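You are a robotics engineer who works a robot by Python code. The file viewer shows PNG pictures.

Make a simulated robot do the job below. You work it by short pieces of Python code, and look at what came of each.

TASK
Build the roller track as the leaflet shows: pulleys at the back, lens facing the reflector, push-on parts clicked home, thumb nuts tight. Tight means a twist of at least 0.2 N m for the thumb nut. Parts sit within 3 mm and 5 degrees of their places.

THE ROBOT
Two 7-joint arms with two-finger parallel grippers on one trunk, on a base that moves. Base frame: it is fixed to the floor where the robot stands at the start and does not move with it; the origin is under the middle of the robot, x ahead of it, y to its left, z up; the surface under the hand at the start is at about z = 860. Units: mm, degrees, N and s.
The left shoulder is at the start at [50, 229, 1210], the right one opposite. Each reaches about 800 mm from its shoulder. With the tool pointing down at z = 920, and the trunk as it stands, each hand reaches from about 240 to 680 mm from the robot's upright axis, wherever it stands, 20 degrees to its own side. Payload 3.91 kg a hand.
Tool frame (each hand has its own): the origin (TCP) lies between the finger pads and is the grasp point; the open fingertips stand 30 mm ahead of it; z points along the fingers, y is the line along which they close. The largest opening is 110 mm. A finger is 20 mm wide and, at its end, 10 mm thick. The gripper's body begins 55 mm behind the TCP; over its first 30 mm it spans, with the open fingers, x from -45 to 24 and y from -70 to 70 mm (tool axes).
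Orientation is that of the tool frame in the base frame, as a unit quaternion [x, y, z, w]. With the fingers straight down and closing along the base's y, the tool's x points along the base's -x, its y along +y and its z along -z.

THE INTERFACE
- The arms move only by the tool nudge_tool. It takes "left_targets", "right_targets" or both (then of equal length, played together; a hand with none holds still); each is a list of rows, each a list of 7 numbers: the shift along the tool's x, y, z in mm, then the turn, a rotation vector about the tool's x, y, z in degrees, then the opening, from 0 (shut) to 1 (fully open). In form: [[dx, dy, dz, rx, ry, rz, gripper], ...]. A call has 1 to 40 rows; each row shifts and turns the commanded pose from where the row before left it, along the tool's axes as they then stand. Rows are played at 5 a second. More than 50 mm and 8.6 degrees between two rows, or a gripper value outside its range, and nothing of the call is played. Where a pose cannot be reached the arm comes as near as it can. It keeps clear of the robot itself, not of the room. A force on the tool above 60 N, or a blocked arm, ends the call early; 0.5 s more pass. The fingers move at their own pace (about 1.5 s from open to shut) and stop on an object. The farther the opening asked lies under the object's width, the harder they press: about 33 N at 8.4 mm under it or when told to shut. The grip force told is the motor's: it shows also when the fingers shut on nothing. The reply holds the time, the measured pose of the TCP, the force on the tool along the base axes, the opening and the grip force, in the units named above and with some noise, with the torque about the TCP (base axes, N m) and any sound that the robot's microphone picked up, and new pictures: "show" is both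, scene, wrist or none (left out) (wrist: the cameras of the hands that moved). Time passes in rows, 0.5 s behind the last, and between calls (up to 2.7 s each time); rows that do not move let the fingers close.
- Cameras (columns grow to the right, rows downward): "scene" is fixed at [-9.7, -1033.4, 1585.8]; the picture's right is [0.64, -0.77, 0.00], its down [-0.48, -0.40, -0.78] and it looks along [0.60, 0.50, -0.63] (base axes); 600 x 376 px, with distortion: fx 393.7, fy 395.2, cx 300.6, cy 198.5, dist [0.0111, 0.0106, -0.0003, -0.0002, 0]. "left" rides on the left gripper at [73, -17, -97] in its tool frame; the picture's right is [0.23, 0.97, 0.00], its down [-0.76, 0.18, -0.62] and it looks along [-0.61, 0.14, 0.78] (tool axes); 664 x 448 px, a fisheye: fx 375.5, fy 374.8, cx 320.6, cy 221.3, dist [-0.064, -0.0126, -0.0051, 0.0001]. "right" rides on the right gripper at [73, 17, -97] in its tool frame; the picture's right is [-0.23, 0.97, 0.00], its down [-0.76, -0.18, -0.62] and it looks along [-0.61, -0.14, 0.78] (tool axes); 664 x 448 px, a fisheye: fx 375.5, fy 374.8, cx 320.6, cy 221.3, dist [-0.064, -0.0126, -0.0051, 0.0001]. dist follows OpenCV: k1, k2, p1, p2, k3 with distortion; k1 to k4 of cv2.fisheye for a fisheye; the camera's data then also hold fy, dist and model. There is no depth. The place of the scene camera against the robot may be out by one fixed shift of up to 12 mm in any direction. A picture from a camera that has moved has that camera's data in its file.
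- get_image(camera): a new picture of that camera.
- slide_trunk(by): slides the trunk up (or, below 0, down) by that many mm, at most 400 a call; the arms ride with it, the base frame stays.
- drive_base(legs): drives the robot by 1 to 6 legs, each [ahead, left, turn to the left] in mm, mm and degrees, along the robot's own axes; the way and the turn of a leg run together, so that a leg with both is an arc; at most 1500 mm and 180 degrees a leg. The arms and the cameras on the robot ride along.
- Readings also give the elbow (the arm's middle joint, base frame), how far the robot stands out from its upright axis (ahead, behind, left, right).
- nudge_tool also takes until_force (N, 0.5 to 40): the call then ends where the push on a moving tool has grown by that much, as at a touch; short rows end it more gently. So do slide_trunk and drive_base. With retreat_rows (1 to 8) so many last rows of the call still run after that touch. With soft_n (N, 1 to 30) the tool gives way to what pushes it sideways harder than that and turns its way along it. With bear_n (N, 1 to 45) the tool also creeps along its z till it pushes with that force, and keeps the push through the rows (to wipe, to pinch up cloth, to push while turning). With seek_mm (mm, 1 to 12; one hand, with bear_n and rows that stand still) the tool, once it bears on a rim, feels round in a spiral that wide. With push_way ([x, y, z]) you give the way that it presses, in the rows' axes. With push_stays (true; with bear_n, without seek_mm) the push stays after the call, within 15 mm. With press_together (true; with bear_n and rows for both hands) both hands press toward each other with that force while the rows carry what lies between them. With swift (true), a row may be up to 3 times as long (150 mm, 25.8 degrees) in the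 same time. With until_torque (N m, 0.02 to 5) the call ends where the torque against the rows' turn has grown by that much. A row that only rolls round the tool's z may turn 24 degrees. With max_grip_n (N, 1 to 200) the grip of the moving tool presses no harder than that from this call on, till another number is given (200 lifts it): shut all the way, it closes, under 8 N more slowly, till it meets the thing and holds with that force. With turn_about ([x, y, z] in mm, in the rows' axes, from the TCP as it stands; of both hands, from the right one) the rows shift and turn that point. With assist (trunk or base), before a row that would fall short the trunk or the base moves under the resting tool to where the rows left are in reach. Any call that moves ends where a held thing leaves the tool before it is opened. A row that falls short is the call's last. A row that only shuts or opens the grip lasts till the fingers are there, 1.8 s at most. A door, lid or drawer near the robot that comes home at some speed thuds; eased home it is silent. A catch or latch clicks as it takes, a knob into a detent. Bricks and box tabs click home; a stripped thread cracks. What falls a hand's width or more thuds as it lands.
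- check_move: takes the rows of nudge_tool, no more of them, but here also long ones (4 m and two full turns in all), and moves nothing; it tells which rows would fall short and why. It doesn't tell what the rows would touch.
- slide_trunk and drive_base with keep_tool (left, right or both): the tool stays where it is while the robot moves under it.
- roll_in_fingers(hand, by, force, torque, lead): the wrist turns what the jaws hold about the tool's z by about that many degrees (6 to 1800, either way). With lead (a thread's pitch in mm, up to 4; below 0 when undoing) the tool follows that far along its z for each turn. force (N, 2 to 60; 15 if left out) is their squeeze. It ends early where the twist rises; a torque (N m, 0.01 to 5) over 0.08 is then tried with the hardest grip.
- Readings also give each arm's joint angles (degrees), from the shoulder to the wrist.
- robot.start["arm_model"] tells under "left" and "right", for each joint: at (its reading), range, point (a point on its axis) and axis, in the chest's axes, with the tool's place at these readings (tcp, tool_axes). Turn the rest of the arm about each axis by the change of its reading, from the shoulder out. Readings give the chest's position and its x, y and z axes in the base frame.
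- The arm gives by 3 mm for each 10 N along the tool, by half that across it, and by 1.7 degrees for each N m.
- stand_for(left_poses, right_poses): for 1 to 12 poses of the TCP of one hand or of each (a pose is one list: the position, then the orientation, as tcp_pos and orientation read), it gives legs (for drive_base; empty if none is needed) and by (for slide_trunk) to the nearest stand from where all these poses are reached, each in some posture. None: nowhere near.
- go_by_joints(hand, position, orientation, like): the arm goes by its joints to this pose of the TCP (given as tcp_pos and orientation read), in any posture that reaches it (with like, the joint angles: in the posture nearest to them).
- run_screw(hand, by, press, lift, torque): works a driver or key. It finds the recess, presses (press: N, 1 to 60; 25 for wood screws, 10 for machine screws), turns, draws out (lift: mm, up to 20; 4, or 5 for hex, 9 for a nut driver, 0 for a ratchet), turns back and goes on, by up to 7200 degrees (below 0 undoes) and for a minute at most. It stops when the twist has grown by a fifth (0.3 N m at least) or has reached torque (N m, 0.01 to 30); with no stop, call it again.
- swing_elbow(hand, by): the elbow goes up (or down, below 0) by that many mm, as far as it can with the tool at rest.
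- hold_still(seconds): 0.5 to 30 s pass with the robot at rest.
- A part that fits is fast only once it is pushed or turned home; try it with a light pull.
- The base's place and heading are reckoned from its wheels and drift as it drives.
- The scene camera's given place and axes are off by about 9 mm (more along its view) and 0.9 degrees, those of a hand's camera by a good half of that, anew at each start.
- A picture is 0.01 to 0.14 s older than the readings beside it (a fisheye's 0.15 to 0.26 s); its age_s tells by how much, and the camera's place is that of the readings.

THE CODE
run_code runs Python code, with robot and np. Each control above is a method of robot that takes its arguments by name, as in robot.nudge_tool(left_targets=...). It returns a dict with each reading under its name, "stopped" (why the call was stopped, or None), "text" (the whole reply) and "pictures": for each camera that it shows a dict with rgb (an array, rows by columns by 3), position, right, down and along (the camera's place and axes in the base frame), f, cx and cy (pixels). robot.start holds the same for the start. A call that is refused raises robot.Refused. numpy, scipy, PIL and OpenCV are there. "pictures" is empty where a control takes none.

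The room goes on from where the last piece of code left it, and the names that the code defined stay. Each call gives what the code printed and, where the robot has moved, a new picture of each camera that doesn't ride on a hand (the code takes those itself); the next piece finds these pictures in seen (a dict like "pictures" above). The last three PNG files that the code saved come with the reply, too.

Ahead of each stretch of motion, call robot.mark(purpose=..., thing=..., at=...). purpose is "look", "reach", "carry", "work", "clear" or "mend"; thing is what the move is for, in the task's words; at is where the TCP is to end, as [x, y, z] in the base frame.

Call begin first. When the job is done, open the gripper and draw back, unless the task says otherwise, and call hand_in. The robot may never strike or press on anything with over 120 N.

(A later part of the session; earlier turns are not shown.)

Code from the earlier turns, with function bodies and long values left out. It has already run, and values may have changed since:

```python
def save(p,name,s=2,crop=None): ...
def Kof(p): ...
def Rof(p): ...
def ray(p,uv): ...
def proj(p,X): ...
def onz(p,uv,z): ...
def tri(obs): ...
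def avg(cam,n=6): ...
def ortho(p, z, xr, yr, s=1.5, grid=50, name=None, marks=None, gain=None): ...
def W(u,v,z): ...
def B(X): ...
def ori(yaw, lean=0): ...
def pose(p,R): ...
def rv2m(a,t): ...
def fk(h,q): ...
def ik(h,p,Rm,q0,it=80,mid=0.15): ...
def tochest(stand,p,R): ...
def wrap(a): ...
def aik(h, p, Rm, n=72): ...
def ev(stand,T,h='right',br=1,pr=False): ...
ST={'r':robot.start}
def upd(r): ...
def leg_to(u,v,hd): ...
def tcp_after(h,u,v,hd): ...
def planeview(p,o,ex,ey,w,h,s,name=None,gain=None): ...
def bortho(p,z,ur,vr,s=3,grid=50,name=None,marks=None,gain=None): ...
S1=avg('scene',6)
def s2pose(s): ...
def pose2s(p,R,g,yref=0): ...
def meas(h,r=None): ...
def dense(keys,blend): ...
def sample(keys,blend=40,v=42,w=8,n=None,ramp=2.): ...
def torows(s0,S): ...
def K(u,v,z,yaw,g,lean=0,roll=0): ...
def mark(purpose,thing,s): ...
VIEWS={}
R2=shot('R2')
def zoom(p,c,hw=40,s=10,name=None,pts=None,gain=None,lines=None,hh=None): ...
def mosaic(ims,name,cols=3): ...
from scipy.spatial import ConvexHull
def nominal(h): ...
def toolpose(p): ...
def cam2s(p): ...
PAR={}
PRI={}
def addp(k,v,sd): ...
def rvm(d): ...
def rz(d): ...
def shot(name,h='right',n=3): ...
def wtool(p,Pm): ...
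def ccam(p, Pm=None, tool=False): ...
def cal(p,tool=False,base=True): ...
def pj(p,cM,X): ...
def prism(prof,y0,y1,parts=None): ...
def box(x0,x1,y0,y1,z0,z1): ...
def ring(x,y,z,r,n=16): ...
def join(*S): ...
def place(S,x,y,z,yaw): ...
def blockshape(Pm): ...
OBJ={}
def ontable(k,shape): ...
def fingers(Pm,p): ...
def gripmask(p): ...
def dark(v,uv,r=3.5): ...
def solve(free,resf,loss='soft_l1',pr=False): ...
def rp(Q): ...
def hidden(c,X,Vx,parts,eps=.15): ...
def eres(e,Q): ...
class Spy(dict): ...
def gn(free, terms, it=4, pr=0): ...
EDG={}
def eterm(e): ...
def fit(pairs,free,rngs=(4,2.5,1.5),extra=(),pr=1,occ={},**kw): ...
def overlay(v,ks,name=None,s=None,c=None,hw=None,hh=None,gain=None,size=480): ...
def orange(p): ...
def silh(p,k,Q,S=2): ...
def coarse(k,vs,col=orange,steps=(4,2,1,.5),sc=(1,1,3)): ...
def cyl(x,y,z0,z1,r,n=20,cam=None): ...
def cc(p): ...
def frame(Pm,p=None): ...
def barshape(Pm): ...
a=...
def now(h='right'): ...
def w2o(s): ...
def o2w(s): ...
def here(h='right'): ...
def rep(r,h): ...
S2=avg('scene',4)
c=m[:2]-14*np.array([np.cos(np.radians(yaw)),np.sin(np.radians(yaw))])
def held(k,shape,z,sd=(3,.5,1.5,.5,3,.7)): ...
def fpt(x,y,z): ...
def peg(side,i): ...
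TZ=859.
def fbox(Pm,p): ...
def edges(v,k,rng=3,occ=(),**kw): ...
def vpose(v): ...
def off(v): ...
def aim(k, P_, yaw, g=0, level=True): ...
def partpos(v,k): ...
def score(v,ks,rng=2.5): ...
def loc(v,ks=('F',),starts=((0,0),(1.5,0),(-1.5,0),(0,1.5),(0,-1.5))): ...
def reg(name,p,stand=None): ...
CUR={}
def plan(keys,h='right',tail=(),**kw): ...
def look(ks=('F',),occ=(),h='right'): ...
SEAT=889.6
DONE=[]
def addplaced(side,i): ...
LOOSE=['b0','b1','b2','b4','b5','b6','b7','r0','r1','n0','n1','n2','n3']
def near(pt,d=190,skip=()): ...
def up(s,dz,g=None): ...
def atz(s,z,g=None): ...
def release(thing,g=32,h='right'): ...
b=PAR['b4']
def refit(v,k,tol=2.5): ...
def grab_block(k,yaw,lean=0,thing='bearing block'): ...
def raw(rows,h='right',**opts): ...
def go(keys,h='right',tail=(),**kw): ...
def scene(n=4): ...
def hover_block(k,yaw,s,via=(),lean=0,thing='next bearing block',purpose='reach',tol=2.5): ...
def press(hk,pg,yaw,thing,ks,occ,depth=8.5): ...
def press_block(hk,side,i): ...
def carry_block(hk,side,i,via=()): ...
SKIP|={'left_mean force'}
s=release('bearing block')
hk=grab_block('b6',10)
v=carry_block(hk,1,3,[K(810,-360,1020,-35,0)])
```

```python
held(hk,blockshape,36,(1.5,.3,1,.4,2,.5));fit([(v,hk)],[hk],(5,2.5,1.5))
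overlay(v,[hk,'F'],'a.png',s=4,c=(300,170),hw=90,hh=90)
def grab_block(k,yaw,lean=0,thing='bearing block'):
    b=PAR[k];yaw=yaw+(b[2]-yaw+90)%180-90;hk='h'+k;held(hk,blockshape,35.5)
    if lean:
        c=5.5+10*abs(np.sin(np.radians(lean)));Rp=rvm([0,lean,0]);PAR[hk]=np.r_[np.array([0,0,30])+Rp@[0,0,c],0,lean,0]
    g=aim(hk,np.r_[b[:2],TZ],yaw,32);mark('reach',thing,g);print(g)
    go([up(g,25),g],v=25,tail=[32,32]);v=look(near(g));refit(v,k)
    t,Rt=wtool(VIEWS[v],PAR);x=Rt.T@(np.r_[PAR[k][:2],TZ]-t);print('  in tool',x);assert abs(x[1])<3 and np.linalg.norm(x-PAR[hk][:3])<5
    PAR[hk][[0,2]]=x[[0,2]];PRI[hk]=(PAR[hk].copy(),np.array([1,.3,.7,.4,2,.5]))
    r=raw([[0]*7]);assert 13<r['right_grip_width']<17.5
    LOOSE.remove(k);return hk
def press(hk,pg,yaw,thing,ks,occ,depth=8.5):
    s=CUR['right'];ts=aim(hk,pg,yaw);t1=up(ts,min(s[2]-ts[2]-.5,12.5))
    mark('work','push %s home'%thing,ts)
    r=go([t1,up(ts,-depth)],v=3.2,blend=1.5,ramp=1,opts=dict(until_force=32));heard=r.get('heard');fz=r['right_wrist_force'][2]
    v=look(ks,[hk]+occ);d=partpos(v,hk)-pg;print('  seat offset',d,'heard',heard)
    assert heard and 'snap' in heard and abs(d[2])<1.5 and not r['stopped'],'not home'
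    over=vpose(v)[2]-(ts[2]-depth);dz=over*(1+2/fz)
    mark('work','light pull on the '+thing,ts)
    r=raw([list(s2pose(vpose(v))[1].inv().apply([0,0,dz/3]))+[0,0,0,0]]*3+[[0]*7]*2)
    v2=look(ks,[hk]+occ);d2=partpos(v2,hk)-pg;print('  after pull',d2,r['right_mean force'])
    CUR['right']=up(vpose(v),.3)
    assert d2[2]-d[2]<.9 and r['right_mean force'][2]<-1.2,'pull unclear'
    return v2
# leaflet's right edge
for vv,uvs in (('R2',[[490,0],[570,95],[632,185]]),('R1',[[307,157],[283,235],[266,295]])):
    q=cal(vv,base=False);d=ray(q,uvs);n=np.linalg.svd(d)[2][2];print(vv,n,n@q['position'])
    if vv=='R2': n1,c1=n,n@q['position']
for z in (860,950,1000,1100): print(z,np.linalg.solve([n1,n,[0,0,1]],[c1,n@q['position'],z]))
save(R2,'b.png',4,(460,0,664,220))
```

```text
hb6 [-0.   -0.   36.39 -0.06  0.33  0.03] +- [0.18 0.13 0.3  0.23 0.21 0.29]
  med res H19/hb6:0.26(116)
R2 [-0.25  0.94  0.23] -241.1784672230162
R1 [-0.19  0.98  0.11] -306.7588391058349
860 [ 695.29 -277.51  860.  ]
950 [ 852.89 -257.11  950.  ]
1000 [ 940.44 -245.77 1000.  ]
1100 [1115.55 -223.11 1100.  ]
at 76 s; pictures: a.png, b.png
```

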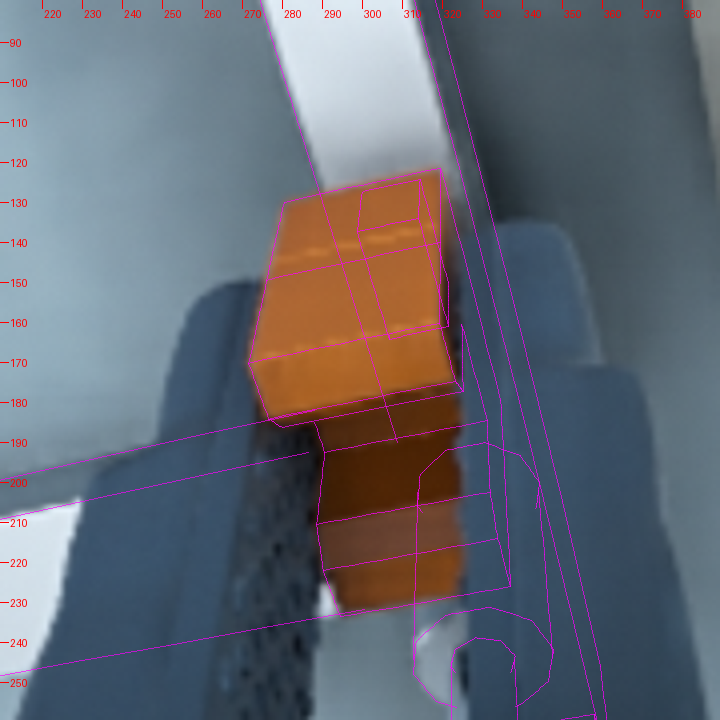

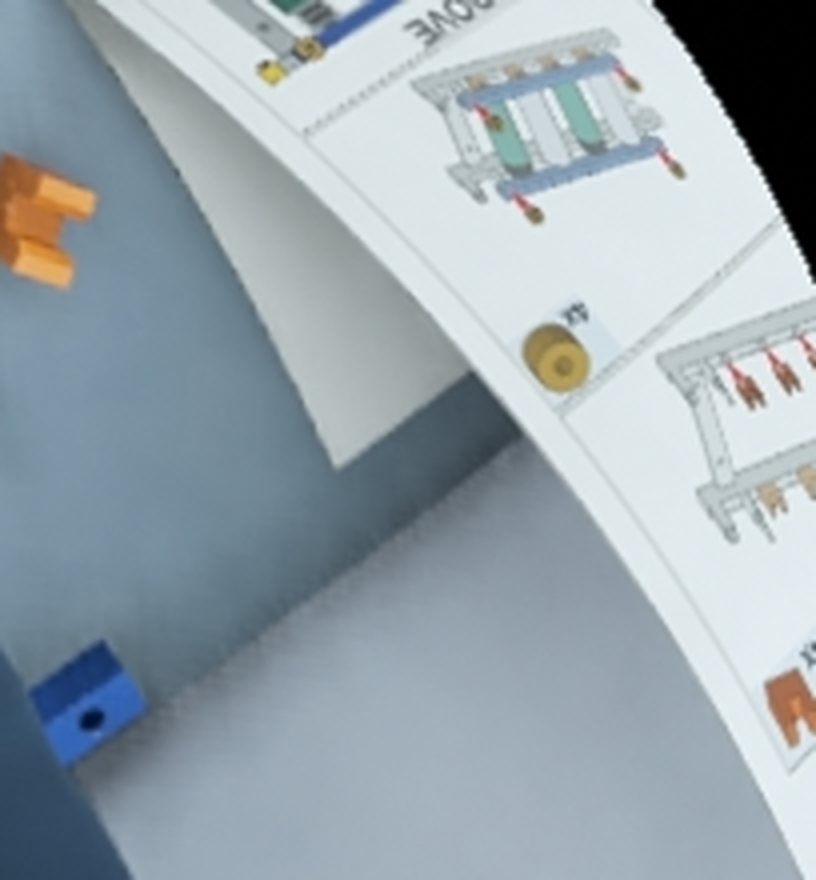

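```python
press_block(hk,1,3)
def onplane(q,uv,ax,val):
    d=ray(q,uv);t=(val-q['position'][ax])/d[:,ax];return q['position']+d*t[:,None]
qS=cal('S0',base=False)
print('leaflet R',onplane(qS,[[230+950/8-.5,50+403/8-.5],[230+605/8-.5,50+1125/8-.5]],1,-259))
print('R2',onplane(cal('R2',base=False),[[479,0],[578,92],[632,163]],1,-259))
print('partition top',onplane(qS,[[330+868/4,80+220/4],[330+652/4,80+722/4]],0,1016))
print('rail',onplane(cal('R3',tool=True),[[551,243],[71,314]],2,-55))
def boxpts(b,st=6):
    v=b[0];lo,hi=v.min(0),v.max(0);ax=[np.linspace(l,h,max(2,int((h-l)/st)+1)) for l,h in zip(lo,hi)];G=np.stack(np.meshgrid(*ax),-1).reshape(-1,3)
    return G[((G==lo)|(G==hi)).any(1)]
def handshape(h,g):
    sg_=1 if h=='right' else -1;g=g/2
    D={'fing':[b for sg in (-1,1) for b in (box(-10,10,sg*g,sg*(g+11),-55,30),box(-10,10,sg*g,sg*(g+16),-55,7))],
       'body':[box(-24,24,-70,70,-108,-55)],'motor':[box(-45,-20,-30,30,-100,-55)],'cam':[box(58,104,sg_*-4,sg_*44,-135,-84)]}
    return D
def _hs(Pm,p):
    S=join(*[b for l in handshape(HH[0],HH[1][6]).values() for b in l],cyl(0,0,-240,-108,52,12));t,R=s2pose(HH[1]);return B(R.apply(S[0])+t),S[1],[]
OBJ['hand']=_hs
S1['h']='scene';reg('S1',S1);S2['h']='scene';reg('S2',S2)
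HH=['right',np.r_[vpose('R1')[:6],110]];a=overlay('S1',['hand'],s=5,c=(260,60),hw=60,hh=60)
HH=['left',np.r_[vpose('L1')[:6],110]];b=overlay('S1',['hand'],s=5,c=(155,55),hw=60,hh=60)
HH=['right',np.r_[vpose('R4')[:6],33]];c=overlay('S2',['hand'],s=5,c=(375,190),hw=60,hh=60)
mosaic([a,b,c],'a.png')
```

```text
t78.7 right [ 749.62 -225.6   924.91  -90.14    0.11    0.1 ] F [-1.9 -4.2 18.3] T [0.12 0.27 0.04] grip 15.6 32.7 q [  55   58  -61   98 -108   91  -14] ez 1117 stop: None
    {'heard': 'snap'}
 held hb6 [ 0.05  0.04 36.08 -0.03 -0.2   0.03] res 0.27(114)
H20 pose [ 749.38 -225.04  925.72  -90.19   -0.03    0.11] off [ 0.24 -0.56 -0.81  0.05  0.14 -0.01] F:0.28(198) q12:0.27(61)
  seat offset [0.37 0.17 0.05] heard snap
t79.8 right [ 749.75 -225.65  924.93  -90.13    0.11    0.04] F [-3.   1.4 -0.9] T [0.23 0.04 0.  ] grip 15.6 32.8 q [  55   58  -61   98 -107   91  -14] ez 1117 stop: None
    {'right_mean force': [-1.55, 0.68, 0.15]}
 held hb6 [ 0.07  0.06 35.97 -0.11 -0.26  0.15] res 0.31(131)
H21 pose [ 749.38 -225.01  925.66  -90.2     0.01    0.08] off [ 0.37 -0.64 -0.73  0.06  0.1  -0.04] F:0.27(198) q12:0.25(63)
  after pull [0.37 0.19 0.09] [-1.55, 0.68, 0.15]
Traceback (most recent call last):
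  File "code37", line 2, in <module>
    press_block(hk,1,3)
    ~~~~~~~~~~~^^^^^^^^
  File "code33", line 15, in press_block
    pg=peg(side,i);pg[2]=SEAT;press(hk,pg,-90+PAR['F'][2],'bearing block',['F']+DONE,DONE);addplaced(side,i)
                              ~~~~~^^^^^^^^^^^^^^^^^^^^^^^^^^^^^^^^^^^^^^^^^^^^^^^^^^^^^^^
  File "code36", line 25, in press
    assert d2[2]-d[2]<.9 and r['right_mean force'][2]<-1.2,'pull unclear'
           ^^^^^^^^^^^^^^^^^^^^^^^^^^^^^^^^^^^^^^^^^^^^^^^
AssertionError: pull unclear
at 80 s; pictures: scene
```

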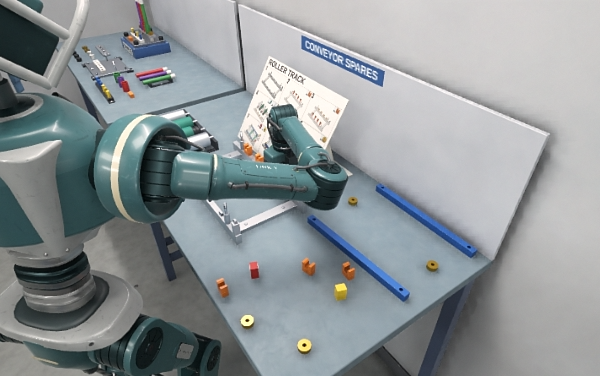

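```python
r=raw([[0,0,-2.2,0,0,0,0]]+[[0]*7]*2);assert r['right_mean force'][2]<-1.5
CUR['right']=up(vpose('H21'),.5);addplaced(1,3)
def press(hk,pg,yaw,thing,ks,occ,depth=8.5):
    s=CUR['right'];ts=aim(hk,pg,yaw);t1=up(ts,min(s[2]-ts[2]-.5,12.5))
    mark('work','push %s home'%thing,ts)
    r=go([t1,up(ts,-depth)],v=3.2,blend=1.5,ramp=1,opts=dict(until_force=32));heard=r.get('heard');fz=r['right_wrist_force'][2]
    v=look(ks,[hk]+occ);d=partpos(v,hk)-pg;print('  seat offset',d,'heard',heard)
    assert heard and 'snap' in heard and abs(d[2])<1.5 and not r['stopped'],'not home'
    dz=(fz+4.5)/1.9;upv=s2pose(vpose(v))[1].inv().apply([0,0,1.])
    mark('work','light pull on the '+thing,ts)
    r=raw([list(upv*dz/3)+[0,0,0,0]]*3+[[0]*7]*2)
    v2=look(ks,[hk]+occ);d2=partpos(v2,hk)-pg;print('  after pull',d2,r['right_mean force'])
    CUR['right']=up(vpose(v),.3)
    assert d2[2]-d[2]<.9 and r['right_mean force'][2]<-1.2,'pull unclear'
    return v2
def onplane(q,uv,ax,val):
    d=ray(q,uv);t=(val-q['position'][ax])/d[:,ax];return q['position']+d*t[:,None]
qS=cal('S0',base=False)
print('leaflet R',onplane(qS,[[230+950/8-.5,50+403/8-.5],[230+605/8-.5,50+1125/8-.5]],1,-259))
print('R2',onplane(cal('R2',base=False),[[479,0],[578,92],[632,163]],1,-259))
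print('partition top',onplane(qS,[[330+868/4,80+220/4],[330+652/4,80+722/4]],0,1016))
print('rail',onplane(cal('R3',tool=True),[[551,243],[71,314]],2,-55))
def boxpts(b,st=6):
    v=b[0];lo,hi=v.min(0),v.max(0);ax=[np.linspace(l,h,max(2,int((h-l)/st)+1)) for l,h in zip(lo,hi)];G=np.stack(np.meshgrid(*ax),-1).reshape(-1,3)
    return G[((G==lo)|(G==hi)).any(1)]
def handshape(h,g):
    sg_=1 if h=='right' else -1;g=g/2
    D={'fing':[b for sg in (-1,1) for b in (box(-10,10,sg*g,sg*(g+11),-55,30),box(-10,10,sg*g,sg*(g+16),-55,7))],
       'body':[box(-24,24,-70,70,-108,-55)],'motor':[box(-45,-20,-30,30,-100,-55)],'cam':[box(58,104,sg_*-4,sg_*44,-135,-84)]}
    return D
def _hs(Pm,p):
    S=join(*[b for l in handshape(HH[0],HH[1][6]).values() for b in l],cyl(0,0,-240,-108,52,12));t,R=s2pose(HH[1]);return B(R.apply(S[0])+t),S[1],[]
OBJ['hand']=_hs
S1['h']='scene';reg('S1',S1);S2['h']='scene';reg('S2',S2)
HH=['right',np.r_[vpose('R1')[:6],110]];a=overlay('S1',['hand'],s=4,c=(260,60),hw=60,hh=60)
HH=['left',np.r_[vpose('L1')[:6],110]];b=overlay('S1',['hand'],s=4,c=(155,55),hw=60,hh=60)
HH=['right',np.r_[vpose('R4')[:6],33]];c=overlay('S2',['hand'],s=4,c=(375,190),hw=60,hh=60)
mosaic([a,b,c],'a.png')
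```

```text
t80.5 right [ 749.27 -226.32  925.66  -90.11    0.2    -0.04] F [-4.2 -1.3 -2.2] T [0.29 0.03 0.01] grip 15.6 33.0 q [  55   58  -61   98 -107   91  -14] ez 1117 stop: None
    {'right_mean force': [-3.61, 0.9, -3.82]}
leaflet R [[ 940.43 -259.   1121.98]
 [ 796.12 -259.    877.67]]
R2 [[ 803.61 -259.    871.67]
 [ 872.92 -259.   1001.97]
 [ 907.08 -259.   1069.71]]
partition top [[1016.   -735.09 1208.7 ]
 [1016.   -738.41  862.86]]
rail [[ 21.71  54.64 -55.  ]
 [ 21.36 -55.57 -55.  ]]
at 81 s; pictures: scene, a.png
```

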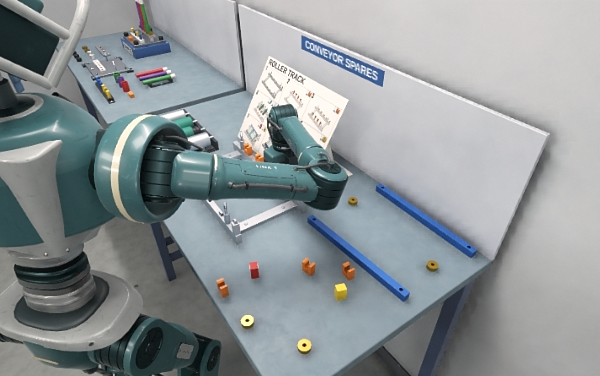

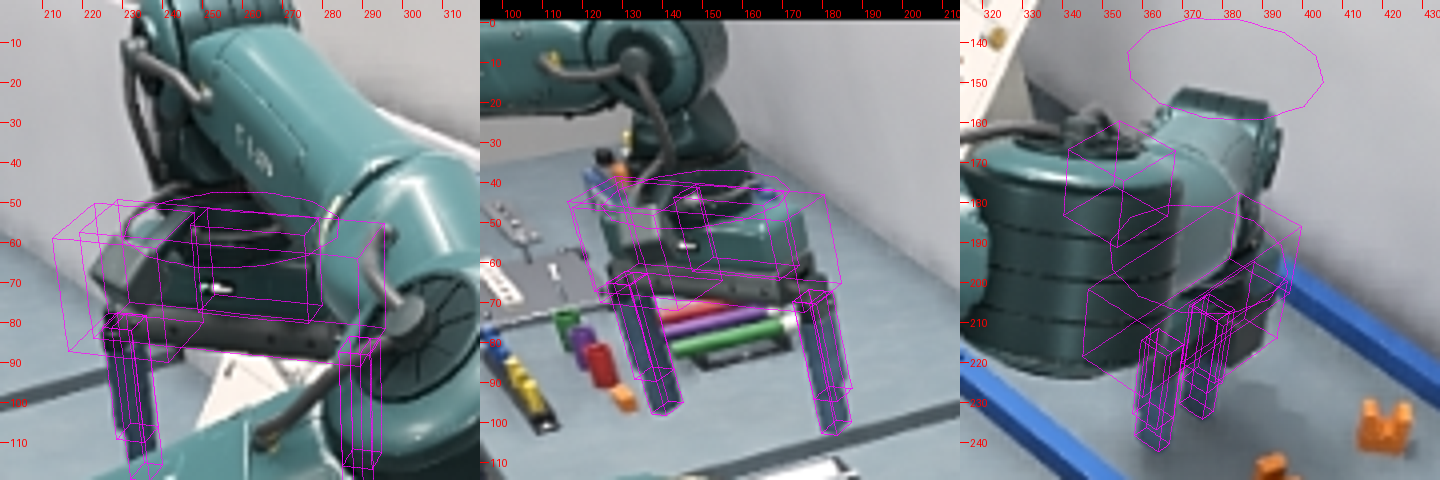

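```python
def handshape(h,g):
    sg_=1 if h=='right' else -1;g=g/2
    return {'fing':[b for sg in (-1,1) for b in (box(-10,10,sg*g,sg*(g+10.5),-55,30),box(-10,10,sg*g,sg*(g+15.5),-70,7))],
       'body':[box(-24,24,-57,57,-104,-55)],'motor':[box(-45,-20,-30,30,-100,-55)],'cam':[box(58,98,0,sg_*38,-128,-84 if h=='right' else -70)]}
_wr=np.concatenate([ring(0,0,z,45,24)[0] for z in range(-230,-100,10)])
OBST={'leaflet':prism([(787,858),(985,858),(945,1126),(934,1126)],-261,165)[0],'wall':box(1015,1100,-745,500,800,1215)[0],'table':box(404,1016,-740,480,800,859)[0]}
for sd_ in (-1,1):
    for y in (-150,150): c=fpt(sd_*104,y,0);OBST['stud%d%d'%(sd_,y)]=box(c[0]-4,c[0]+4,c[1]-4,c[1]+4,860,956)[0]
    c=fpt(sd_*104,-200,0);OBST['post%d'%sd_]=box(c[0]-8,c[0]+8,c[1]-8,c[1]+8,860,936)[0]
def clear(S,h='right',lim=25,pr=True):
    out={};EQ={k:ConvexHull(v).equations for k,v in OBST.items()}
    for s in np.atleast_2d(S):
        t,R=s2pose(s);D={k:np.concatenate([boxpts(b) for b in l]) for k,l in handshape(h,s[6]).items()};D['wrist']=_wr
        for pk,X in D.items():
            X=B(R.apply(X)+t)
            for k,eq in EQ.items():
                d=(X@eq[:,:3].T+eq[:,3]).max(1).min()
                if d<lim: out[pk,k]=min(out.get((pk,k),99),round(float(d),1))
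    if pr: print(out)
    return out
b=PAR['b5'];print(b)
for ln in (0,-10,-15,-20):
    g=K(b[0],b[1],TZ+35.5,b[2],32,ln);g[:2]-=36*np.sin(np.radians(ln))*np.array([np.cos(np.radians(b[2])),np.sin(np.radians(b[2]))])
    print(ln);clear([up(g,d) for d in (0,20,55,110)])
    clear(sample([CUR['right'],atz(CUR['right'],1012,32),K(790,-320,1015,-75,32,ln/2),atz(g,1005),up(g,55)],blend=40))
```

```text
[ 844.93 -309.11  -54.16]
0
{('fing', 'leaflet'): 21.6, ('fing', 'table'): 5.5, ('body', 'leaflet'): -4.7, ('cam', 'leaflet'): 9.9, ('wrist', 'leaflet'): 6.8}
{('fing', 'stud1-150'): 17.2, ('body', 'leaflet'): -4.7, ('fing', 'leaflet'): 21.6, ('wrist', 'leaflet'): 21.1}
-10
{('fing', 'table'): 4.2, ('body', 'leaflet'): 8.4, ('cam', 'leaflet'): 3.0, ('wrist', 'leaflet'): 24.1}
{('fing', 'stud1-150'): 16.8, ('body', 'leaflet'): 8.4}
-15
{('fing', 'table'): 3.9, ('body', 'leaflet'): 15.0, ('cam', 'leaflet'): 2.9}
{('fing', 'stud1-150'): 16.3, ('body', 'leaflet'): 15.0}
-20
{('fing', 'table'): 3.9, ('body', 'leaflet'): 21.7, ('cam', 'leaflet'): 4.8}
{('fing', 'stud1-150'): 19.9, ('body', 'leaflet'): 21.7, ('cam', 'leaflet'): 20.6}
at 81 s; pictures: none, as the robot has not moved
```

```python
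def leanpar(lean,c0=5.5,fwd=0):
    c=c0+10*abs(np.sin(np.radians(lean)));Rp=rvm([0,lean,0]);return np.r_[np.array([0,0,30])+Rp@[fwd,0,c],0,lean,0]
for ln in (-25,-30):
    held('tmp',blockshape,35.5);PAR['tmp']=leanpar(ln,4,-4);g=aim('tmp',np.r_[b[:2],TZ],b[2],32);print(ln,g,PAR['tmp'])
    t,R=s2pose(g);print('tip corners',(B(R.apply([[10,0,30],[-10,0,30],[10,0,0],[-10,0,0]])+t)-np.r_[b[:2],TZ])@rz(b[2]))
    clear([up(g,d) for d in (0,20,55,110)])
    ks=[atz(CUR['right'],1012,32),K(790,-320,1015,-75,32,ln*.6),atz(g,990),up(g,55)]
    clear(sample([CUR['right']]+ks,blend=40))
    pg=peg(-1,0);t1=aim('tmp',pg,-90,32);clear(t1)
    print(robot.check_move(right_targets=torows(CUR['right'],ks+[g,up(g,110),atz(t1,1018),t1]))['text'])
```

```text
-25 [ 850.01 -316.14  894.42  -54.16  -25.      0.     32.  ] [ -7.1    0.    35.76   0.   -25.     0.  ]
tip corners [[-13.06   0.    12.45]
 [  5.06   0.     4.  ]
 [ -0.38   0.    39.64]
 [ 17.74   0.    31.19]]
{('fing', 'leaflet'): 22.0, ('fing', 'table'): 4.0, ('body', 'leaflet'): 23.0, ('cam', 'leaflet'): 5.8}
{('fing', 'stud1-150'): 16.0, ('fing', 'leaflet'): 22.0, ('body', 'leaflet'): 23.0, ('cam', 'leaflet'): 19.1}
{('fing', 'stud-1150'): 20.4}
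every row is in reach
-30 [ 851.37 -318.02  893.98  -54.16  -30.      0.     32.  ] [ -7.96   0.    35.79   0.   -30.     0.  ]
tip corners [[-12.66   0.    14.  ]
 [  4.66   0.     4.  ]
 [  2.34   0.    39.98]
 [ 19.66   0.    29.98]]
{('fing', 'leaflet'): 22.3, ('fing', 'table'): 4.0, ('cam', 'leaflet'): 9.4}
{('fing', 'stud1-150'): 19.0, ('fing', 'leaflet'): 22.3, ('cam', 'leaflet'): 22.6}
{('fing', 'stud-1150'): 20.8}
every row is in reach
at 81 s; pictures: scene
```

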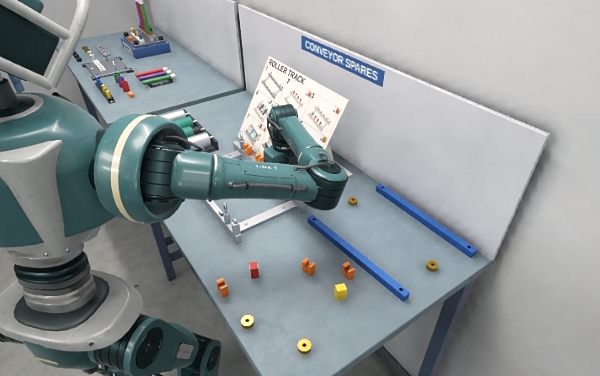

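```python
s=release('bearing block')
hk='hb5';held(hk,blockshape,35.5);PAR[hk]=leanpar(-32,4.5,-3.5);g=aim(hk,np.r_[b[:2],TZ],b[2],32)
mark('reach','fifth bearing block',g)
go([atz(s,1015,32),K(790,-325,1015,-75,32,-20),atz(g,985),up(g,55)],tail=[32,32],blend=35)
v=look(['F','r0','r1','b5']);refit(v,'b5');overlay(v,['F','r0','r1','b5'],'a.png',s=2,c=(332,170),hw=332,hh=170);
```

```text
t81.5 right [ 749.37 -226.49  925.76  -90.13    0.13   -0.  ] F [ 0.9  0.1 -0.1] T [ 0.02 -0.   -0.05] grip 31.6 0.1 q [  55   58  -61   98 -107   91  -14] ez 1117 stop: None
    {'right_mean force': [-0.24, 0.15, -0.45]}
t84.2 right [ 854.9  -319.77  950.89  -54.69  -31.71   -0.55] F [-0.6  0.3 -0.5] T [-0.   -0.02 -0.01] grip 31.6 0.0 q [ 53  64 -50  61 -75  90 -94] ez 1128 stop: None
    {'right_mean force': [0.22, -0.14, -0.22]}
H22 pose [ 853.42 -319.92  951.61  -54.74  -31.83   -0.53] off [ 1.48  0.15 -0.73  0.05  0.12 -0.02] F:0.41(344) r0:0.39(56) b5:0.30(124)
  b5 [ 845.04 -309.01  -53.5 ] d [0.12 0.09 0.66] res 0.29(120)
at 84 s; pictures: scene, a.png
```

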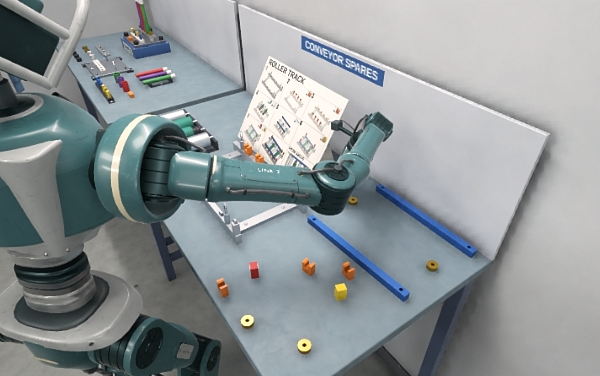

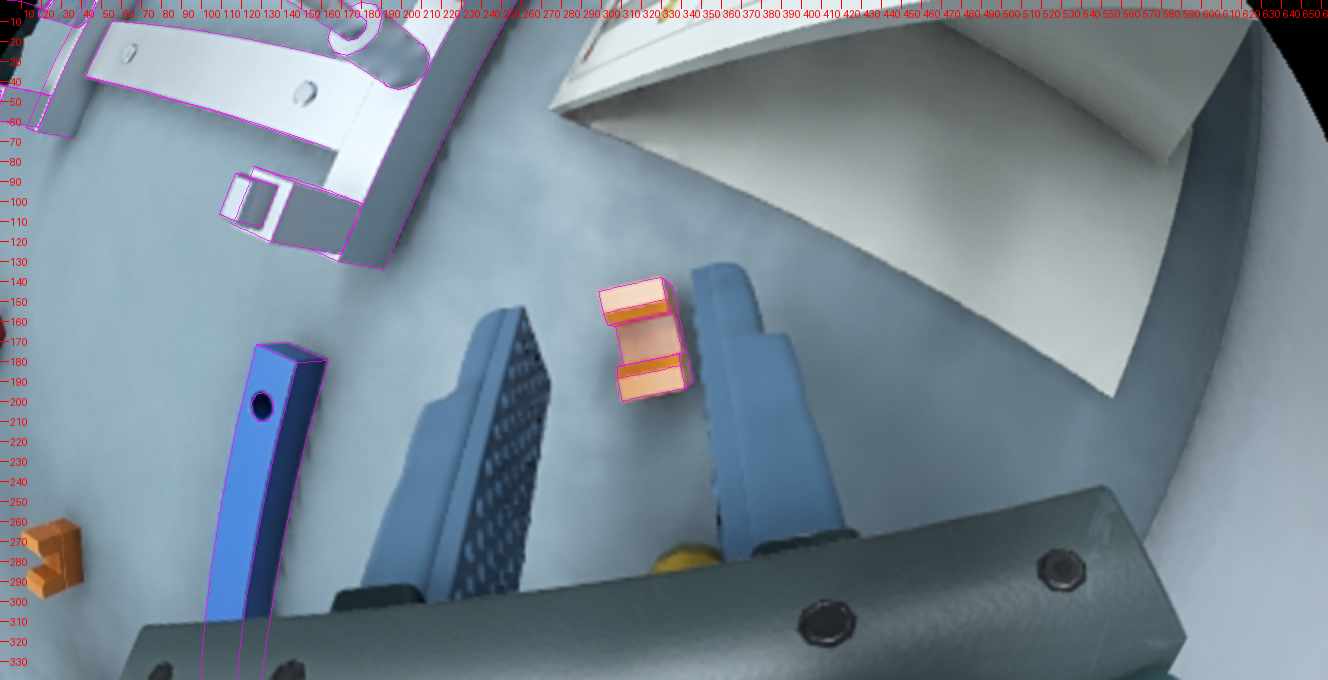

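```python
def grab(k,hk,yaw,ks,thing,w=(13,17.5),op=32):
    b=PAR[k];g=aim(hk,np.r_[b[:2],TZ],yaw,op);mark('reach',thing,g)
    go([up(g,25),g],v=25,tail=[op,op]);v=look(ks);refit(v,k)
    t,Rt=wtool(VIEWS[v],PAR);x=Rt.T@(np.r_[PAR[k][:2],TZ]-t);print('  in tool',x);assert abs(x[1])<3 and np.linalg.norm(x-PAR[hk][:3])<5
    PAR[hk][[0,2]]=x[[0,2]];PAR[hk][4]=vpose(v)[4];PRI[hk]=(PAR[hk].copy(),np.array([1,.3,.7,.4,1,.5]))
    r=raw([[0]*7]);assert w[0]<r['right_grip_width']<w[1]
    LOOSE.remove(k);return v
grab('b5',hk,PAR['b5'][2],['F','r0','b5'],'fifth bearing block')
v=carry_block(hk,-1,0,[K(800,-320,1022,-68,0,-32),K(680,-220,1022,-85,0,-32)])
overlay(v,[hk,'F']+DONE,'a.png',s=2,c=(332,160),hw=332,hh=160);
```

```text
t85.7 right [ 852.81 -320.3   893.45  -53.5   -31.83   -0.09] F [ 0.6 -0.5  1. ] T [0.02 0.01 0.01] grip 31.6 0.2 q [  48   61  -50   56  -75   86 -101] ez 1110 stop: None
    {'right_mean force': [0.43, 0.17, -0.28]}
H23 pose [ 852.49 -320.13  893.63  -53.55  -31.44   -0.08] off [ 0.32 -0.17 -0.19  0.05 -0.39 -0.01] F:0.55(214) r0:0.37(60) b5:0.30(194)
  b5 [ 845.08 -308.96  -53.74] d [ 0.04  0.06 -0.24] res 0.25(194)
  in tool [-6.64  0.73 36.53]
t86.5 right [ 852.15 -319.93  892.64  -53.43  -31.77   -0.03] F [-0.7 -0.6  0.9] T [0.02 0.01 0.01] grip 15.6 32.7 q [  48   61  -51   55  -75   86 -101] ez 1110 stop: None
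    {'right_mean force': [-0.19, 0.02, -0.22]}
t90.4 right [542.77 -11.32 942.73 -90.14 -31.56  -0.22] F [-0.   0.1 -1.1] T [-0.01  0.02  0.02] grip 15.6 33.2 q [  52   33  -67  115 -131   73   24] ez 1049 stop: None
    {'right_mean force': [0.14, 0.23, -0.35]}
 held hb5 [ -6.97  -0.12  36.5    0.06 -31.66  -0.19] res 0.26(128)
H24 pose [542.84 -11.21 943.51 -90.25 -31.63  -0.01] off [-0.07 -0.1  -0.78  0.11  0.08 -0.21] F:0.23(272) q10:0.23(50)
  offset [ 0.1   0.71 19.18]
at 90 s; pictures: scene, a.png
```

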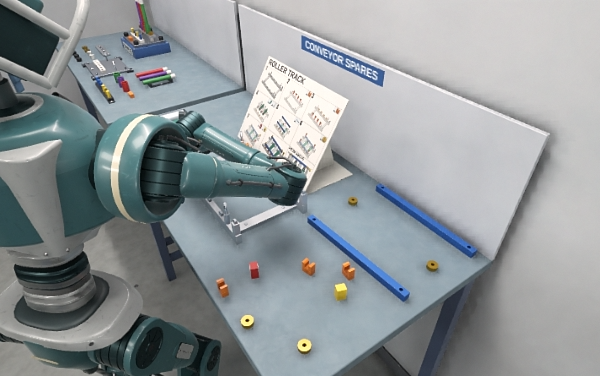

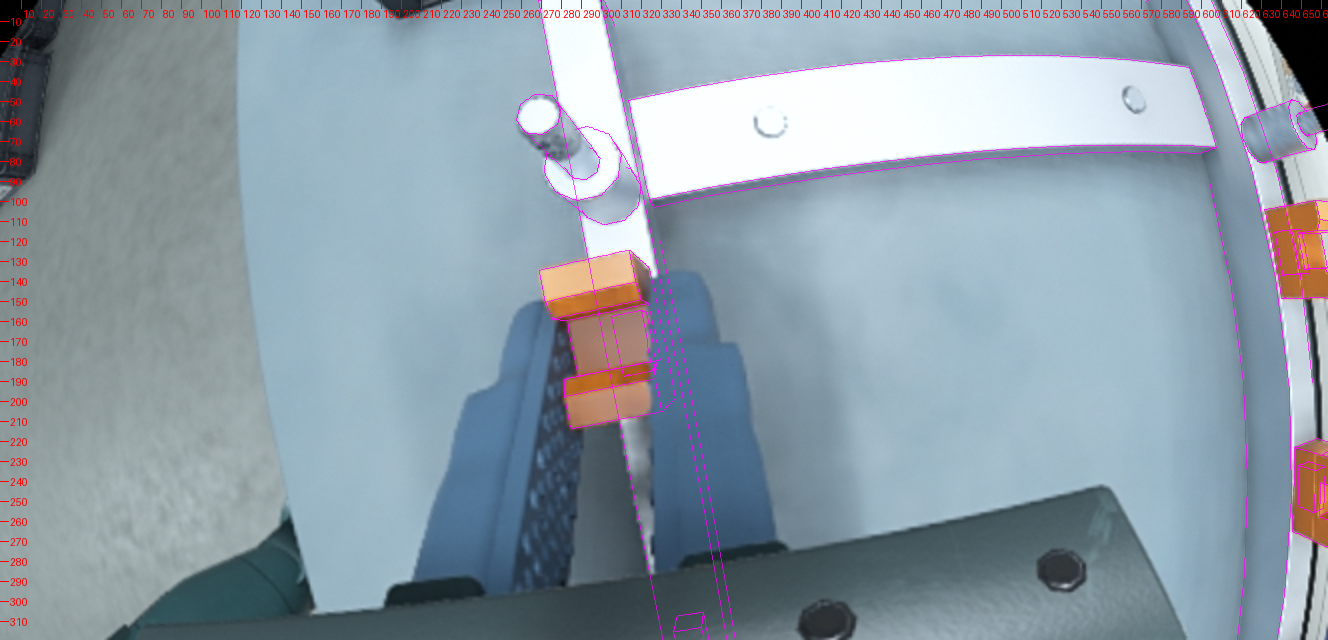

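```python
print('elbow',B(ST['r']['right_elbow']))
press_block(hk,-1,0)
s=release('bearing block')
hover_block('b2',-95,s,[K(700,-280,1025,-92,32,-8)],thing='sixth bearing block')
```

```text
elbow [ 637.73 -394.28 1049.2 ]
t92.7 right [542.66 -11.67 923.36 -90.21 -32.02   0.11] F [ 1.4 -2.3 14.3] T [-0.24  0.04  0.21] grip 15.6 33.3 q [  50   33  -69  114 -133   70   23] ez 1044 stop: None
    {'heard': 'snap'}
 held hb5 [ -6.95  -0.12  36.39   0.06 -31.72  -0.14] res 0.26(128)
H25 pose [542.31 -12.18 923.29 -90.28 -31.99   0.18] off [ 0.34  0.51  0.07  0.06 -0.03 -0.07] F:0.26(263) q10:0.16(20)
  seat offset [-0.3  -0.08 -0.85] heard snap
t93.8 right [542.78 -13.12 926.41 -90.67 -31.96  -0.05] F [0.7 0.6 0. ] T [-0.02 -0.01  0.01] grip 15.6 33.1 q [  50   33  -68  114 -133   71   24] ez 1044 stop: None
    {'right_mean force': [0.16, 0.02, -0.04], 'heard': 'pop'}
 held hb5 [ -7.01  -0.13  36.41   0.05 -31.85  -0.15] res 0.26(128)
H26 pose [542.14 -12.56 926.32 -90.75 -31.93   0.02] off [ 0.65 -0.56  0.09  0.08 -0.03 -0.08] F:0.24(271) q10:0.16(21)
  after pull [-0.48 -0.54  2.11] [0.16, 0.02, -0.04]
Traceback (most recent call last):
  File "code43", line 3, in <module>
    press_block(hk,-1,0)
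    ~~~~~~~~~~~^^^^^^^^^
  File "code33", line 15, in press_block
    pg=peg(side,i);pg[2]=SEAT;press(hk,pg,-90+PAR['F'][2],'bearing block',['F']+DONE,DONE);addplaced(side,i)
                              ~~~~~^^^^^^^^^^^^^^^^^^^^^^^^^^^^^^^^^^^^^^^^^^^^^^^^^^^^^^^
  File "code38", line 15, in press
    assert d2[2]-d[2]<.9 and r['right_mean force'][2]<-1.2,'pull unclear'
           ^^^^^^^^^^^^^^^^^^^^^^^^^^^^^^^^^^^^^^^^^^^^^^^
AssertionError: pull unclear
at 94 s; pictures: scene
```

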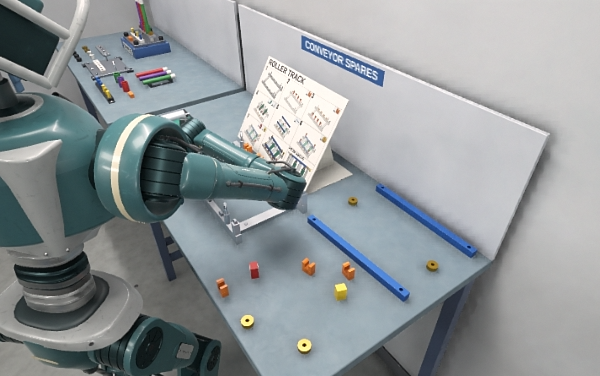

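```python
CUR['right']=vpose('H26');pg=peg(-1,0);pg[2]=SEAT-.5;fy=-90+PAR['F'][2]
def liftclear(hk,pg,yaw,thing,ks,occ):
    t1=aim(hk,pg+[0,0,17],yaw);mark('mend','lift the %s clear and press it home again'%thing,t1)
    go([t1],v=8,tail=[0,0]);v=look(ks,[hk]+occ);print('  offset',partpos(v,hk)-pg)
def press(hk,pg,yaw,thing,ks,occ,depth=8.5,kst=2.0):
    s=CUR['right'];ts=aim(hk,pg,yaw);t1=up(ts,min(s[2]-ts[2]-.5,12.5))
    mark('work','push %s home'%thing,ts)
    r=go([t1,up(ts,-depth)],v=3.2,blend=1.5,ramp=1,opts=dict(until_force=32));heard=r.get('heard');fz=r['right_wrist_force'][2]
    v=look(ks,[hk]+occ);d=partpos(v,hk)-pg;print('  seat offset',d,'heard',heard)
    assert heard and 'snap' in heard and abs(d[2])<1.5 and not r['stopped'],'not home'
    dz=(fz+4.5)/kst;upv=s2pose(vpose(v))[1].inv().apply([0,0,1.])
    mark('work','light pull on the '+thing,ts)
    r=raw([list(upv*dz/3)+[0,0,0,0]]*3+[[0]*7]*2)
    v2=look(ks,[hk]+occ);d2=partpos(v2,hk)-pg;print('  after pull',d2,r['right_mean force'])
    assert d2[2]-d[2]<.9 and r['right_mean force'][2]<-1.2 and not r.get('heard'),'pull unclear'
    return v2
liftclear(hk,pg,fy,'bearing block',['F']+DONE,DONE)
press(hk,pg,fy,'bearing block',['F']+DONE,DONE,depth=9.5)
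```

```text
t95.1 right [541.43 -13.95 942.22 -90.16 -31.83   0.01] F [ 0.6 -0.3  0. ] T [ 0.04 -0.01  0.02] grip 15.6 33.0 q [  53   33  -69  115 -131   72   24] ez 1052 stop: None
    {'right_mean force': [0.18, -0.49, -0.55]}
 held hb5 [ -6.97  -0.12  36.46   0.07 -31.74  -0.18] res 0.26(128)
H27 pose [541.29 -11.74 941.63 -90.23 -31.89  -0.01] off [ 0.14 -2.21  0.59  0.08  0.06  0.02] F:0.27(271) q10:0.20(43) q11:0.09(1)
  offset [-1.46  0.31 17.89]
t97.3 right [541.85 -13.59 923.35 -89.93 -32.14   0.07] F [-1.7 -2.  17.3] T [-0.2   0.07  0.03] grip 15.6 32.9 q [  51   34  -69  114 -133   69   23] ez 1044 stop: None
    {'heard': 'snap'}
 held hb5 [ -6.99  -0.13  36.48   0.04 -31.76  -0.14] res 0.28(128)
H28 pose [542.48 -12.34 923.43 -90.04 -32.13   0.08] off [-0.63 -1.25 -0.08  0.11 -0.01 -0.01] F:0.27(266) q10:0.21(20)
  seat offset [-0.27 -0.14 -0.28] heard snap
t98.4 right [543.47 -12.49 924.09 -90.04 -32.08  -0.05] F [-2.6  1.5  0.8] T [0.1  0.03 0.02] grip 15.6 32.7 q [  51   34  -69  114 -133   70   23] ez 1044 stop: None
    {'right_mean force': [-1.8, 2.16, 0.53]}
 held hb5 [ -7.02  -0.15  36.52   0.01 -31.83  -0.07] res 0.30(129)
H29 pose [542.58 -12.38 923.65 -90.09 -32.07  -0.05] off [ 0.89 -0.12  0.44  0.05 -0.01  0.  ] F:0.26(260) q10:0.19(20)
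  after pull [-0.26 -0.22 -0.13] [-1.8, 2.16, 0.53]
Traceback (most recent call last):
  File "code44", line 19, in <module>
    press(hk,pg,fy,'bearing block',['F']+DONE,DONE,depth=9.5)
    ~~~~~^^^^^^^^^^^^^^^^^^^^^^^^^^^^^^^^^^^^^^^^^^^^^^^^^^^^
  File "code44", line 16, in press
    assert d2[2]-d[2]<.9 and r['right_mean force'][2]<-1.2 and not r.get('heard'),'pull unclear'
           ^^^^^^^^^^^^^^^^^^^^^^^^^^^^^^^^^^^^^^^^^^^^^^^^^^^^^^^^^^^^^^^^^^^^^^
AssertionError: pull unclear
at 98 s; pictures: scene
```

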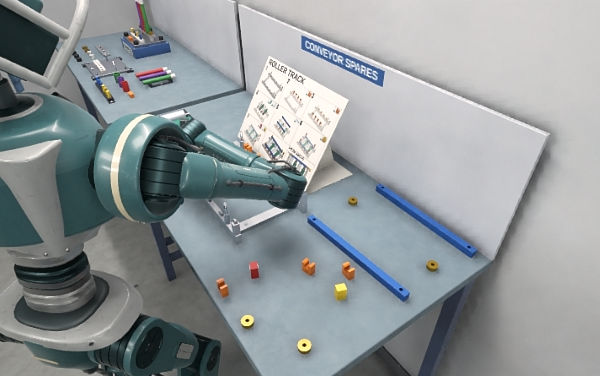

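```python
def pull_to(r,upv,f=6.):
    for i in range(3):
        fz=r['right_mean force'][2]
        if r.get('heard') or fz<-(f-1.2): break
        d=(fz+f)/1.75;r=raw([list(upv*d)+[0,0,0,0]]+[[0]*7]*3)
    return r
r=pull_to(ST['r'],s2pose(CUR['right'])[1].inv().apply([0,0,1.]))
v=look(['F']+DONE,[hk]+DONE);print(partpos(v,hk)-pg)
```

```text
t99.3 right [543.51 -12.48 924.11 -90.05 -31.98  -0.05] F [-2.6  2.9 -7.7] T [ 0.2  -0.03  0.07] grip 15.6 32.8 q [  51   34  -69  114 -133   70   23] ez 1046 stop: None
    {'right_mean force': [-1.47, 2.76, -7.43]}
 held hb5 [ -7.03  -0.16  36.52   0.   -31.84  -0.07] res 0.29(129)
H30 pose [542.56 -12.29 923.64 -90.1  -31.98  -0.05] off [ 0.95 -0.19  0.46  0.05 -0.   -0.  ] F:0.27(260) q10:0.18(20)
[-0.28 -0.21 -0.16]
at 99 s; pictures: scene
```

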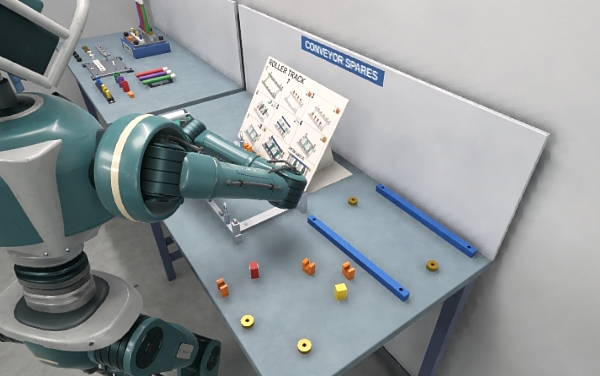

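```python
k=addplaced(-1,0);PAR[k][2]=SEAT-.5
s=release('bearing block')
def retest(side,i,s,zc=975):
    pg=peg(side,i);g=K(pg[0],pg[1],SEAT+38,fy,32);mark('reach','back bearing block %d, to check it'%(i+1),g)
    ks=[atz(s,zc),atz(g,zc),up(g,8)];clear(sample([s]+ks,blend=20))
    go(ks,tail=[32,32],blend=20);v=look(['F']+DONE,DONE)
    assert np.linalg.norm((CUR['right']-g)[:2])<5
    go([up(g,0,26)],v=8,tail=[0]);mark('work','light pull on the bearing block',g)
    upv=np.array([0,0,-1.]);r=raw([list(upv*3)+[0,0,0,0]]+[[0]*7]*3);r=pull_to(r,upv)
    assert not r.get('heard') and r['right_mean force'][2]<-4.7
    CUR['right']=up(g,0,0);return release('bearing block')
s=retest(1,0,s)
s=retest(1,3,s)
```

```text
t100.3 right [543.58 -12.41 924.09 -90.05 -32.01  -0.01] F [1.3 0.5 1.3] T [-0.    0.01 -0.03] grip 31.9 0.0 q [  51   34  -69  114 -133   70   23] ez 1046 stop: None
    {'right_mean force': [-0.36, -0.11, -0.1]}
{('fing', 'stud-1150'): 22.6, ('fing', 'stud1150'): 22.7}
t102.6 right [750.85  -0.78 941.43 -90.5    0.39  -0.1 ] F [ 0.8  0.2 -0.3] T [0.02 0.01 0.03] grip 31.9 0.0 q [  74   17  -72   52 -110   91  -17] ez 1131 stop: None
    {'right_mean force': [-0.25, 0.49, -0.08]}
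H31 pose [752.84  -0.58 942.14 -90.62   0.44  -0.13] off [-1.99 -0.2  -0.72  0.12 -0.05  0.03] F:0.26(296) q10:0.31(197) q11:0.39(44) q00:0.22(88)
t104.4 right [750.32   0.25 926.12 -90.23  -0.01   0.24] F [ 2.5  0.6 -0.7] T [ 0.01  0.   -0.01] grip 15.8 32.9 q [  73   17  -72   52 -111   89  -17] ez 1125 stop: None
t105.3 right [751.03  -1.49 925.13 -90.16   0.18   0.03] F [ 0.   0.7 -7.7] T [-0.01  0.01 -0.02] grip 15.8 33.0 q [  73   17  -72   52 -111   90  -17] ez 1125 stop: None
    {'right_mean force': [0.09, 0.82, -5.96]}
t106.3 right [751.04   1.18 925.8  -90.24  -0.05   0.14] F [ 0.3 -0.   0.6] T [0.01 0.   0.02] grip 31.7 0.0 q [  73   17  -72   52 -111   89  -17] ez 1125 stop: None
    {'right_mean force': [0.16, 0.18, -0.04], 'heard': 'pop'}
{('fing', 'stud1150'): 23.3, ('fing', 'stud1-150'): 23.3}
t108.8 right [ 749.97 -224.96  935.78  -90.14   -0.06    0.18] F [-0.6  0.5 -0.8] T [ 0.01 -0.01  0.02] grip 31.7 0.1 q [  61   60  -67   99 -104   89  -13] ez 1132 stop: None
    {'right_mean force': [-0.1, 0.4, 0.12]}
H32 pose [ 747.83 -224.46  936.69  -90.26   -0.11    0.22] off [ 2.14 -0.5  -0.91  0.12  0.05 -0.04] F:0.33(275) q12:0.25(45) q13:0.27(194)
t110.2 right [ 748.94 -225.1   928.16  -90.64    0.08    0.12] F [-0.2  0.1  0.7] T [-0.04 -0.   -0.01] grip 15.8 32.9 q [  60   60  -68   98 -105   88  -13] ez 1132 stop: None
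    {'heard': 'pop'}
t111.1 right [ 749.56 -226.1   930.03  -90.61    0.03    0.05] F [-0.   0.5 -0.5] T [-0.03 -0.01  0.  ] grip 15.8 33.1 q [  60   60  -68   99 -105   89  -13] ez 1129 stop: None
    {'right_mean force': [-0.34, -0.01, -0.46]}
t112.0 right [ 749.85 -226.99  933.77  -90.65   -0.      0.1 ] F [-0.1 -0.3 -0.4] T [-0.02 -0.01 -0.02] grip 15.8 33.2 q [  61   60  -67   99 -104   89  -13] ez 1129 stop: None
    {'right_mean force': [0.19, -0.18, -0.05]}
t112.9 right [ 751.28 -225.53  937.92  -90.63    0.1     0.03] F [ 0.1 -0.2 -0.9] T [ 0.01 -0.02 -0.03] grip 15.8 32.7 q [  61   60  -67   99 -104   90  -13] ez 1132 stop: None
    {'right_mean force': [0.49, 0.06, -0.31]}
t113.8 right [ 750.77 -225.34  940.59  -90.6     0.01    0.07] F [-0.   0.1 -0.6] T [-0.02 -0.01  0.  ] grip 15.8 33.1 q [  61   60  -67   99 -104   90  -13] ez 1135 stop: None
    {'right_mean force': [0.01, 0.21, -0.25]}
Traceback (most recent call last):
  File "code46", line 14, in <module>
    s=retest(1,3,s)
  File "code46", line 11, in retest
    assert not r.get('heard') and r['right_mean force'][2]<-4.7
           ^^^^^^^^^^^^^^^^^^^^^^^^^^^^^^^^^^^^^^^^^^^^^^^^^^^^
AssertionError
at 114 s; pictures: scene
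```

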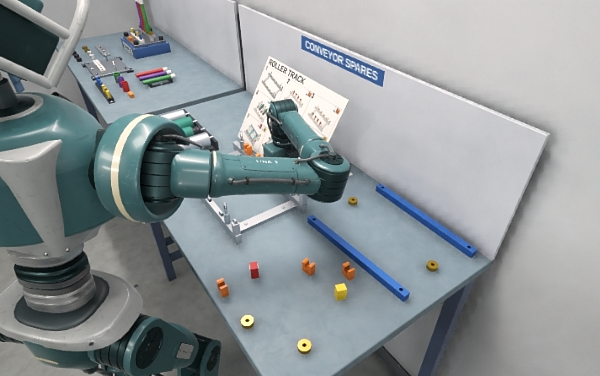

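```python
_upd=upd;HEARD=[]
def upd(r):
    if r.get('heard'): HEARD.append((r['time'],r['heard']))
    return _upd(r)
def pull_to(r,upv,f=3.2):
    for i in range(2):
        fz=r['right_mean force'][2]
        if r.get('heard') or fz<-2: break
        d=(fz+f)/2.;r=raw([list(upv*d)+[0,0,0,0]]+[[0]*7]*3)
    return r
def press(hk,pg,yaw,thing,ks,occ,depth=8.5):
    s=CUR['right'];ts=aim(hk,pg,yaw);t1=up(ts,min(s[2]-ts[2]-.5,12.5))
    mark('work','push %s home'%thing,ts)
    r=go([t1,up(ts,-depth)],v=3.2,blend=1.5,ramp=1,tail=[0,0],opts=dict(until_force=32));heard=r.get('heard');fz=r.get('right_mean force',r['right_wrist_force'])[2]
    v=look(ks,[hk]+occ);d=partpos(v,hk)-pg;print('  seat offset',d,'heard',heard)
    assert heard and 'snap' in heard and 'pop' not in heard and abs(d[2])<1.5 and not r['stopped'],'not home'
    dz=(fz+2.8)/2.05;upv=s2pose(vpose(v))[1].inv().apply([0,0,1.])
    mark('work','light pull on the '+thing,ts)
    r=pull_to(raw([list(upv*dz/3)+[0,0,0,0]]*3+[[0]*7]*3),upv)
    assert r['right_mean force'][2]<-1.8 and not r.get('heard'),'pull unclear'
    CUR['right']=up(vpose(v),.2)
def release(thing,g=32,h='right'):
    s=CUR[h] if CUR.get(h) is not None else here(h);mark('clear',thing,s);r=raw([[0,0,0,0,0,0,g/110]],h);assert not r.get('heard'),'sound at release'
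    s=s.copy();s[6]=g;return s
DONE.remove('q13');hk='hq13';held(hk,blockshape,38,(1.5,.3,1.5,.4,2,.5))
v=look(['F']+DONE,[hk]+DONE);pg=peg(1,3);pg[2]=SEAT;d=partpos(v,hk)-pg;print(d)
overlay(v,[hk,'F']+DONE,'a.png',s=2,c=(332,160),hw=332,hh=160)
if d[2]<15: liftclear(hk,pg,fy,'bearing block',['F']+DONE,DONE)
press(hk,pg,fy,'bearing block',['F']+DONE,DONE);DONE.append('q13')
```

```text
held hq13 [ 0.19  0.03 38.37 -0.17  0.34  0.11] res 0.29(126)
H33 pose [ 749.44 -225.2   940.23  -90.72   -0.07    0.15] off [ 1.32 -0.15  0.36  0.12  0.08 -0.07] F:0.27(225) q12:0.21(39)
[ 0.45  0.18 12.26]
t114.9 right [ 750.3  -225.23  945.63  -90.07    0.43   -0.26] F [0.2 0.1 0.3] T [ 0.    0.   -0.01] grip 15.8 33.0 q [  62   60  -67   99 -104   91  -13] ez 1135 stop: None
    {'right_mean force': [0.04, -0.03, -0.12]}
 held hq13 [ 0.28  0.01 38.29 -0.16  0.41  0.19] res 0.28(125)
H34 pose [ 749.32 -225.24  945.28  -90.21    0.39   -0.18] off [ 0.98  0.02  0.35  0.14  0.04 -0.08] F:0.26(242) q12:0.21(35)
  offset [ 0.09 -0.09 17.39]
t117.5 right [ 749.85 -226.06  926.92  -90.05    0.24   -0.05] F [-2.  -3.7 17.6] T [-0.    0.08  0.03] grip 15.8 32.9 q [  60   59  -68   98 -105   89  -14] ez 1129 stop: None
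    {'right_mean force': [-2.45, -3.27, 18.57], 'heard': 'snap'}
 held hq13 [ 0.37  0.06 37.78 -0.12 -0.14  0.14] res 0.36(131)
H35 pose [ 749.37 -225.21  927.35  -90.2     0.08   -0.05] off [ 0.47 -0.85 -0.43  0.15  0.16  0.  ] F:0.29(206) q12:0.20(56)
  seat offset [ 0.28  0.25 -0.03] heard snap
t118.8 right [ 749.85 -225.99  926.97  -89.99    0.26   -0.14] F [-0.   0.1 -3.2] T [ 0.13 -0.05  0.  ] grip 15.8 33.1 q [  60   60  -67   98 -105   89  -14] ez 1128 stop: None
    {'right_mean force': [-0.28, 0.13, -2.58]}
at 119 s; pictures: scene, a.png
```

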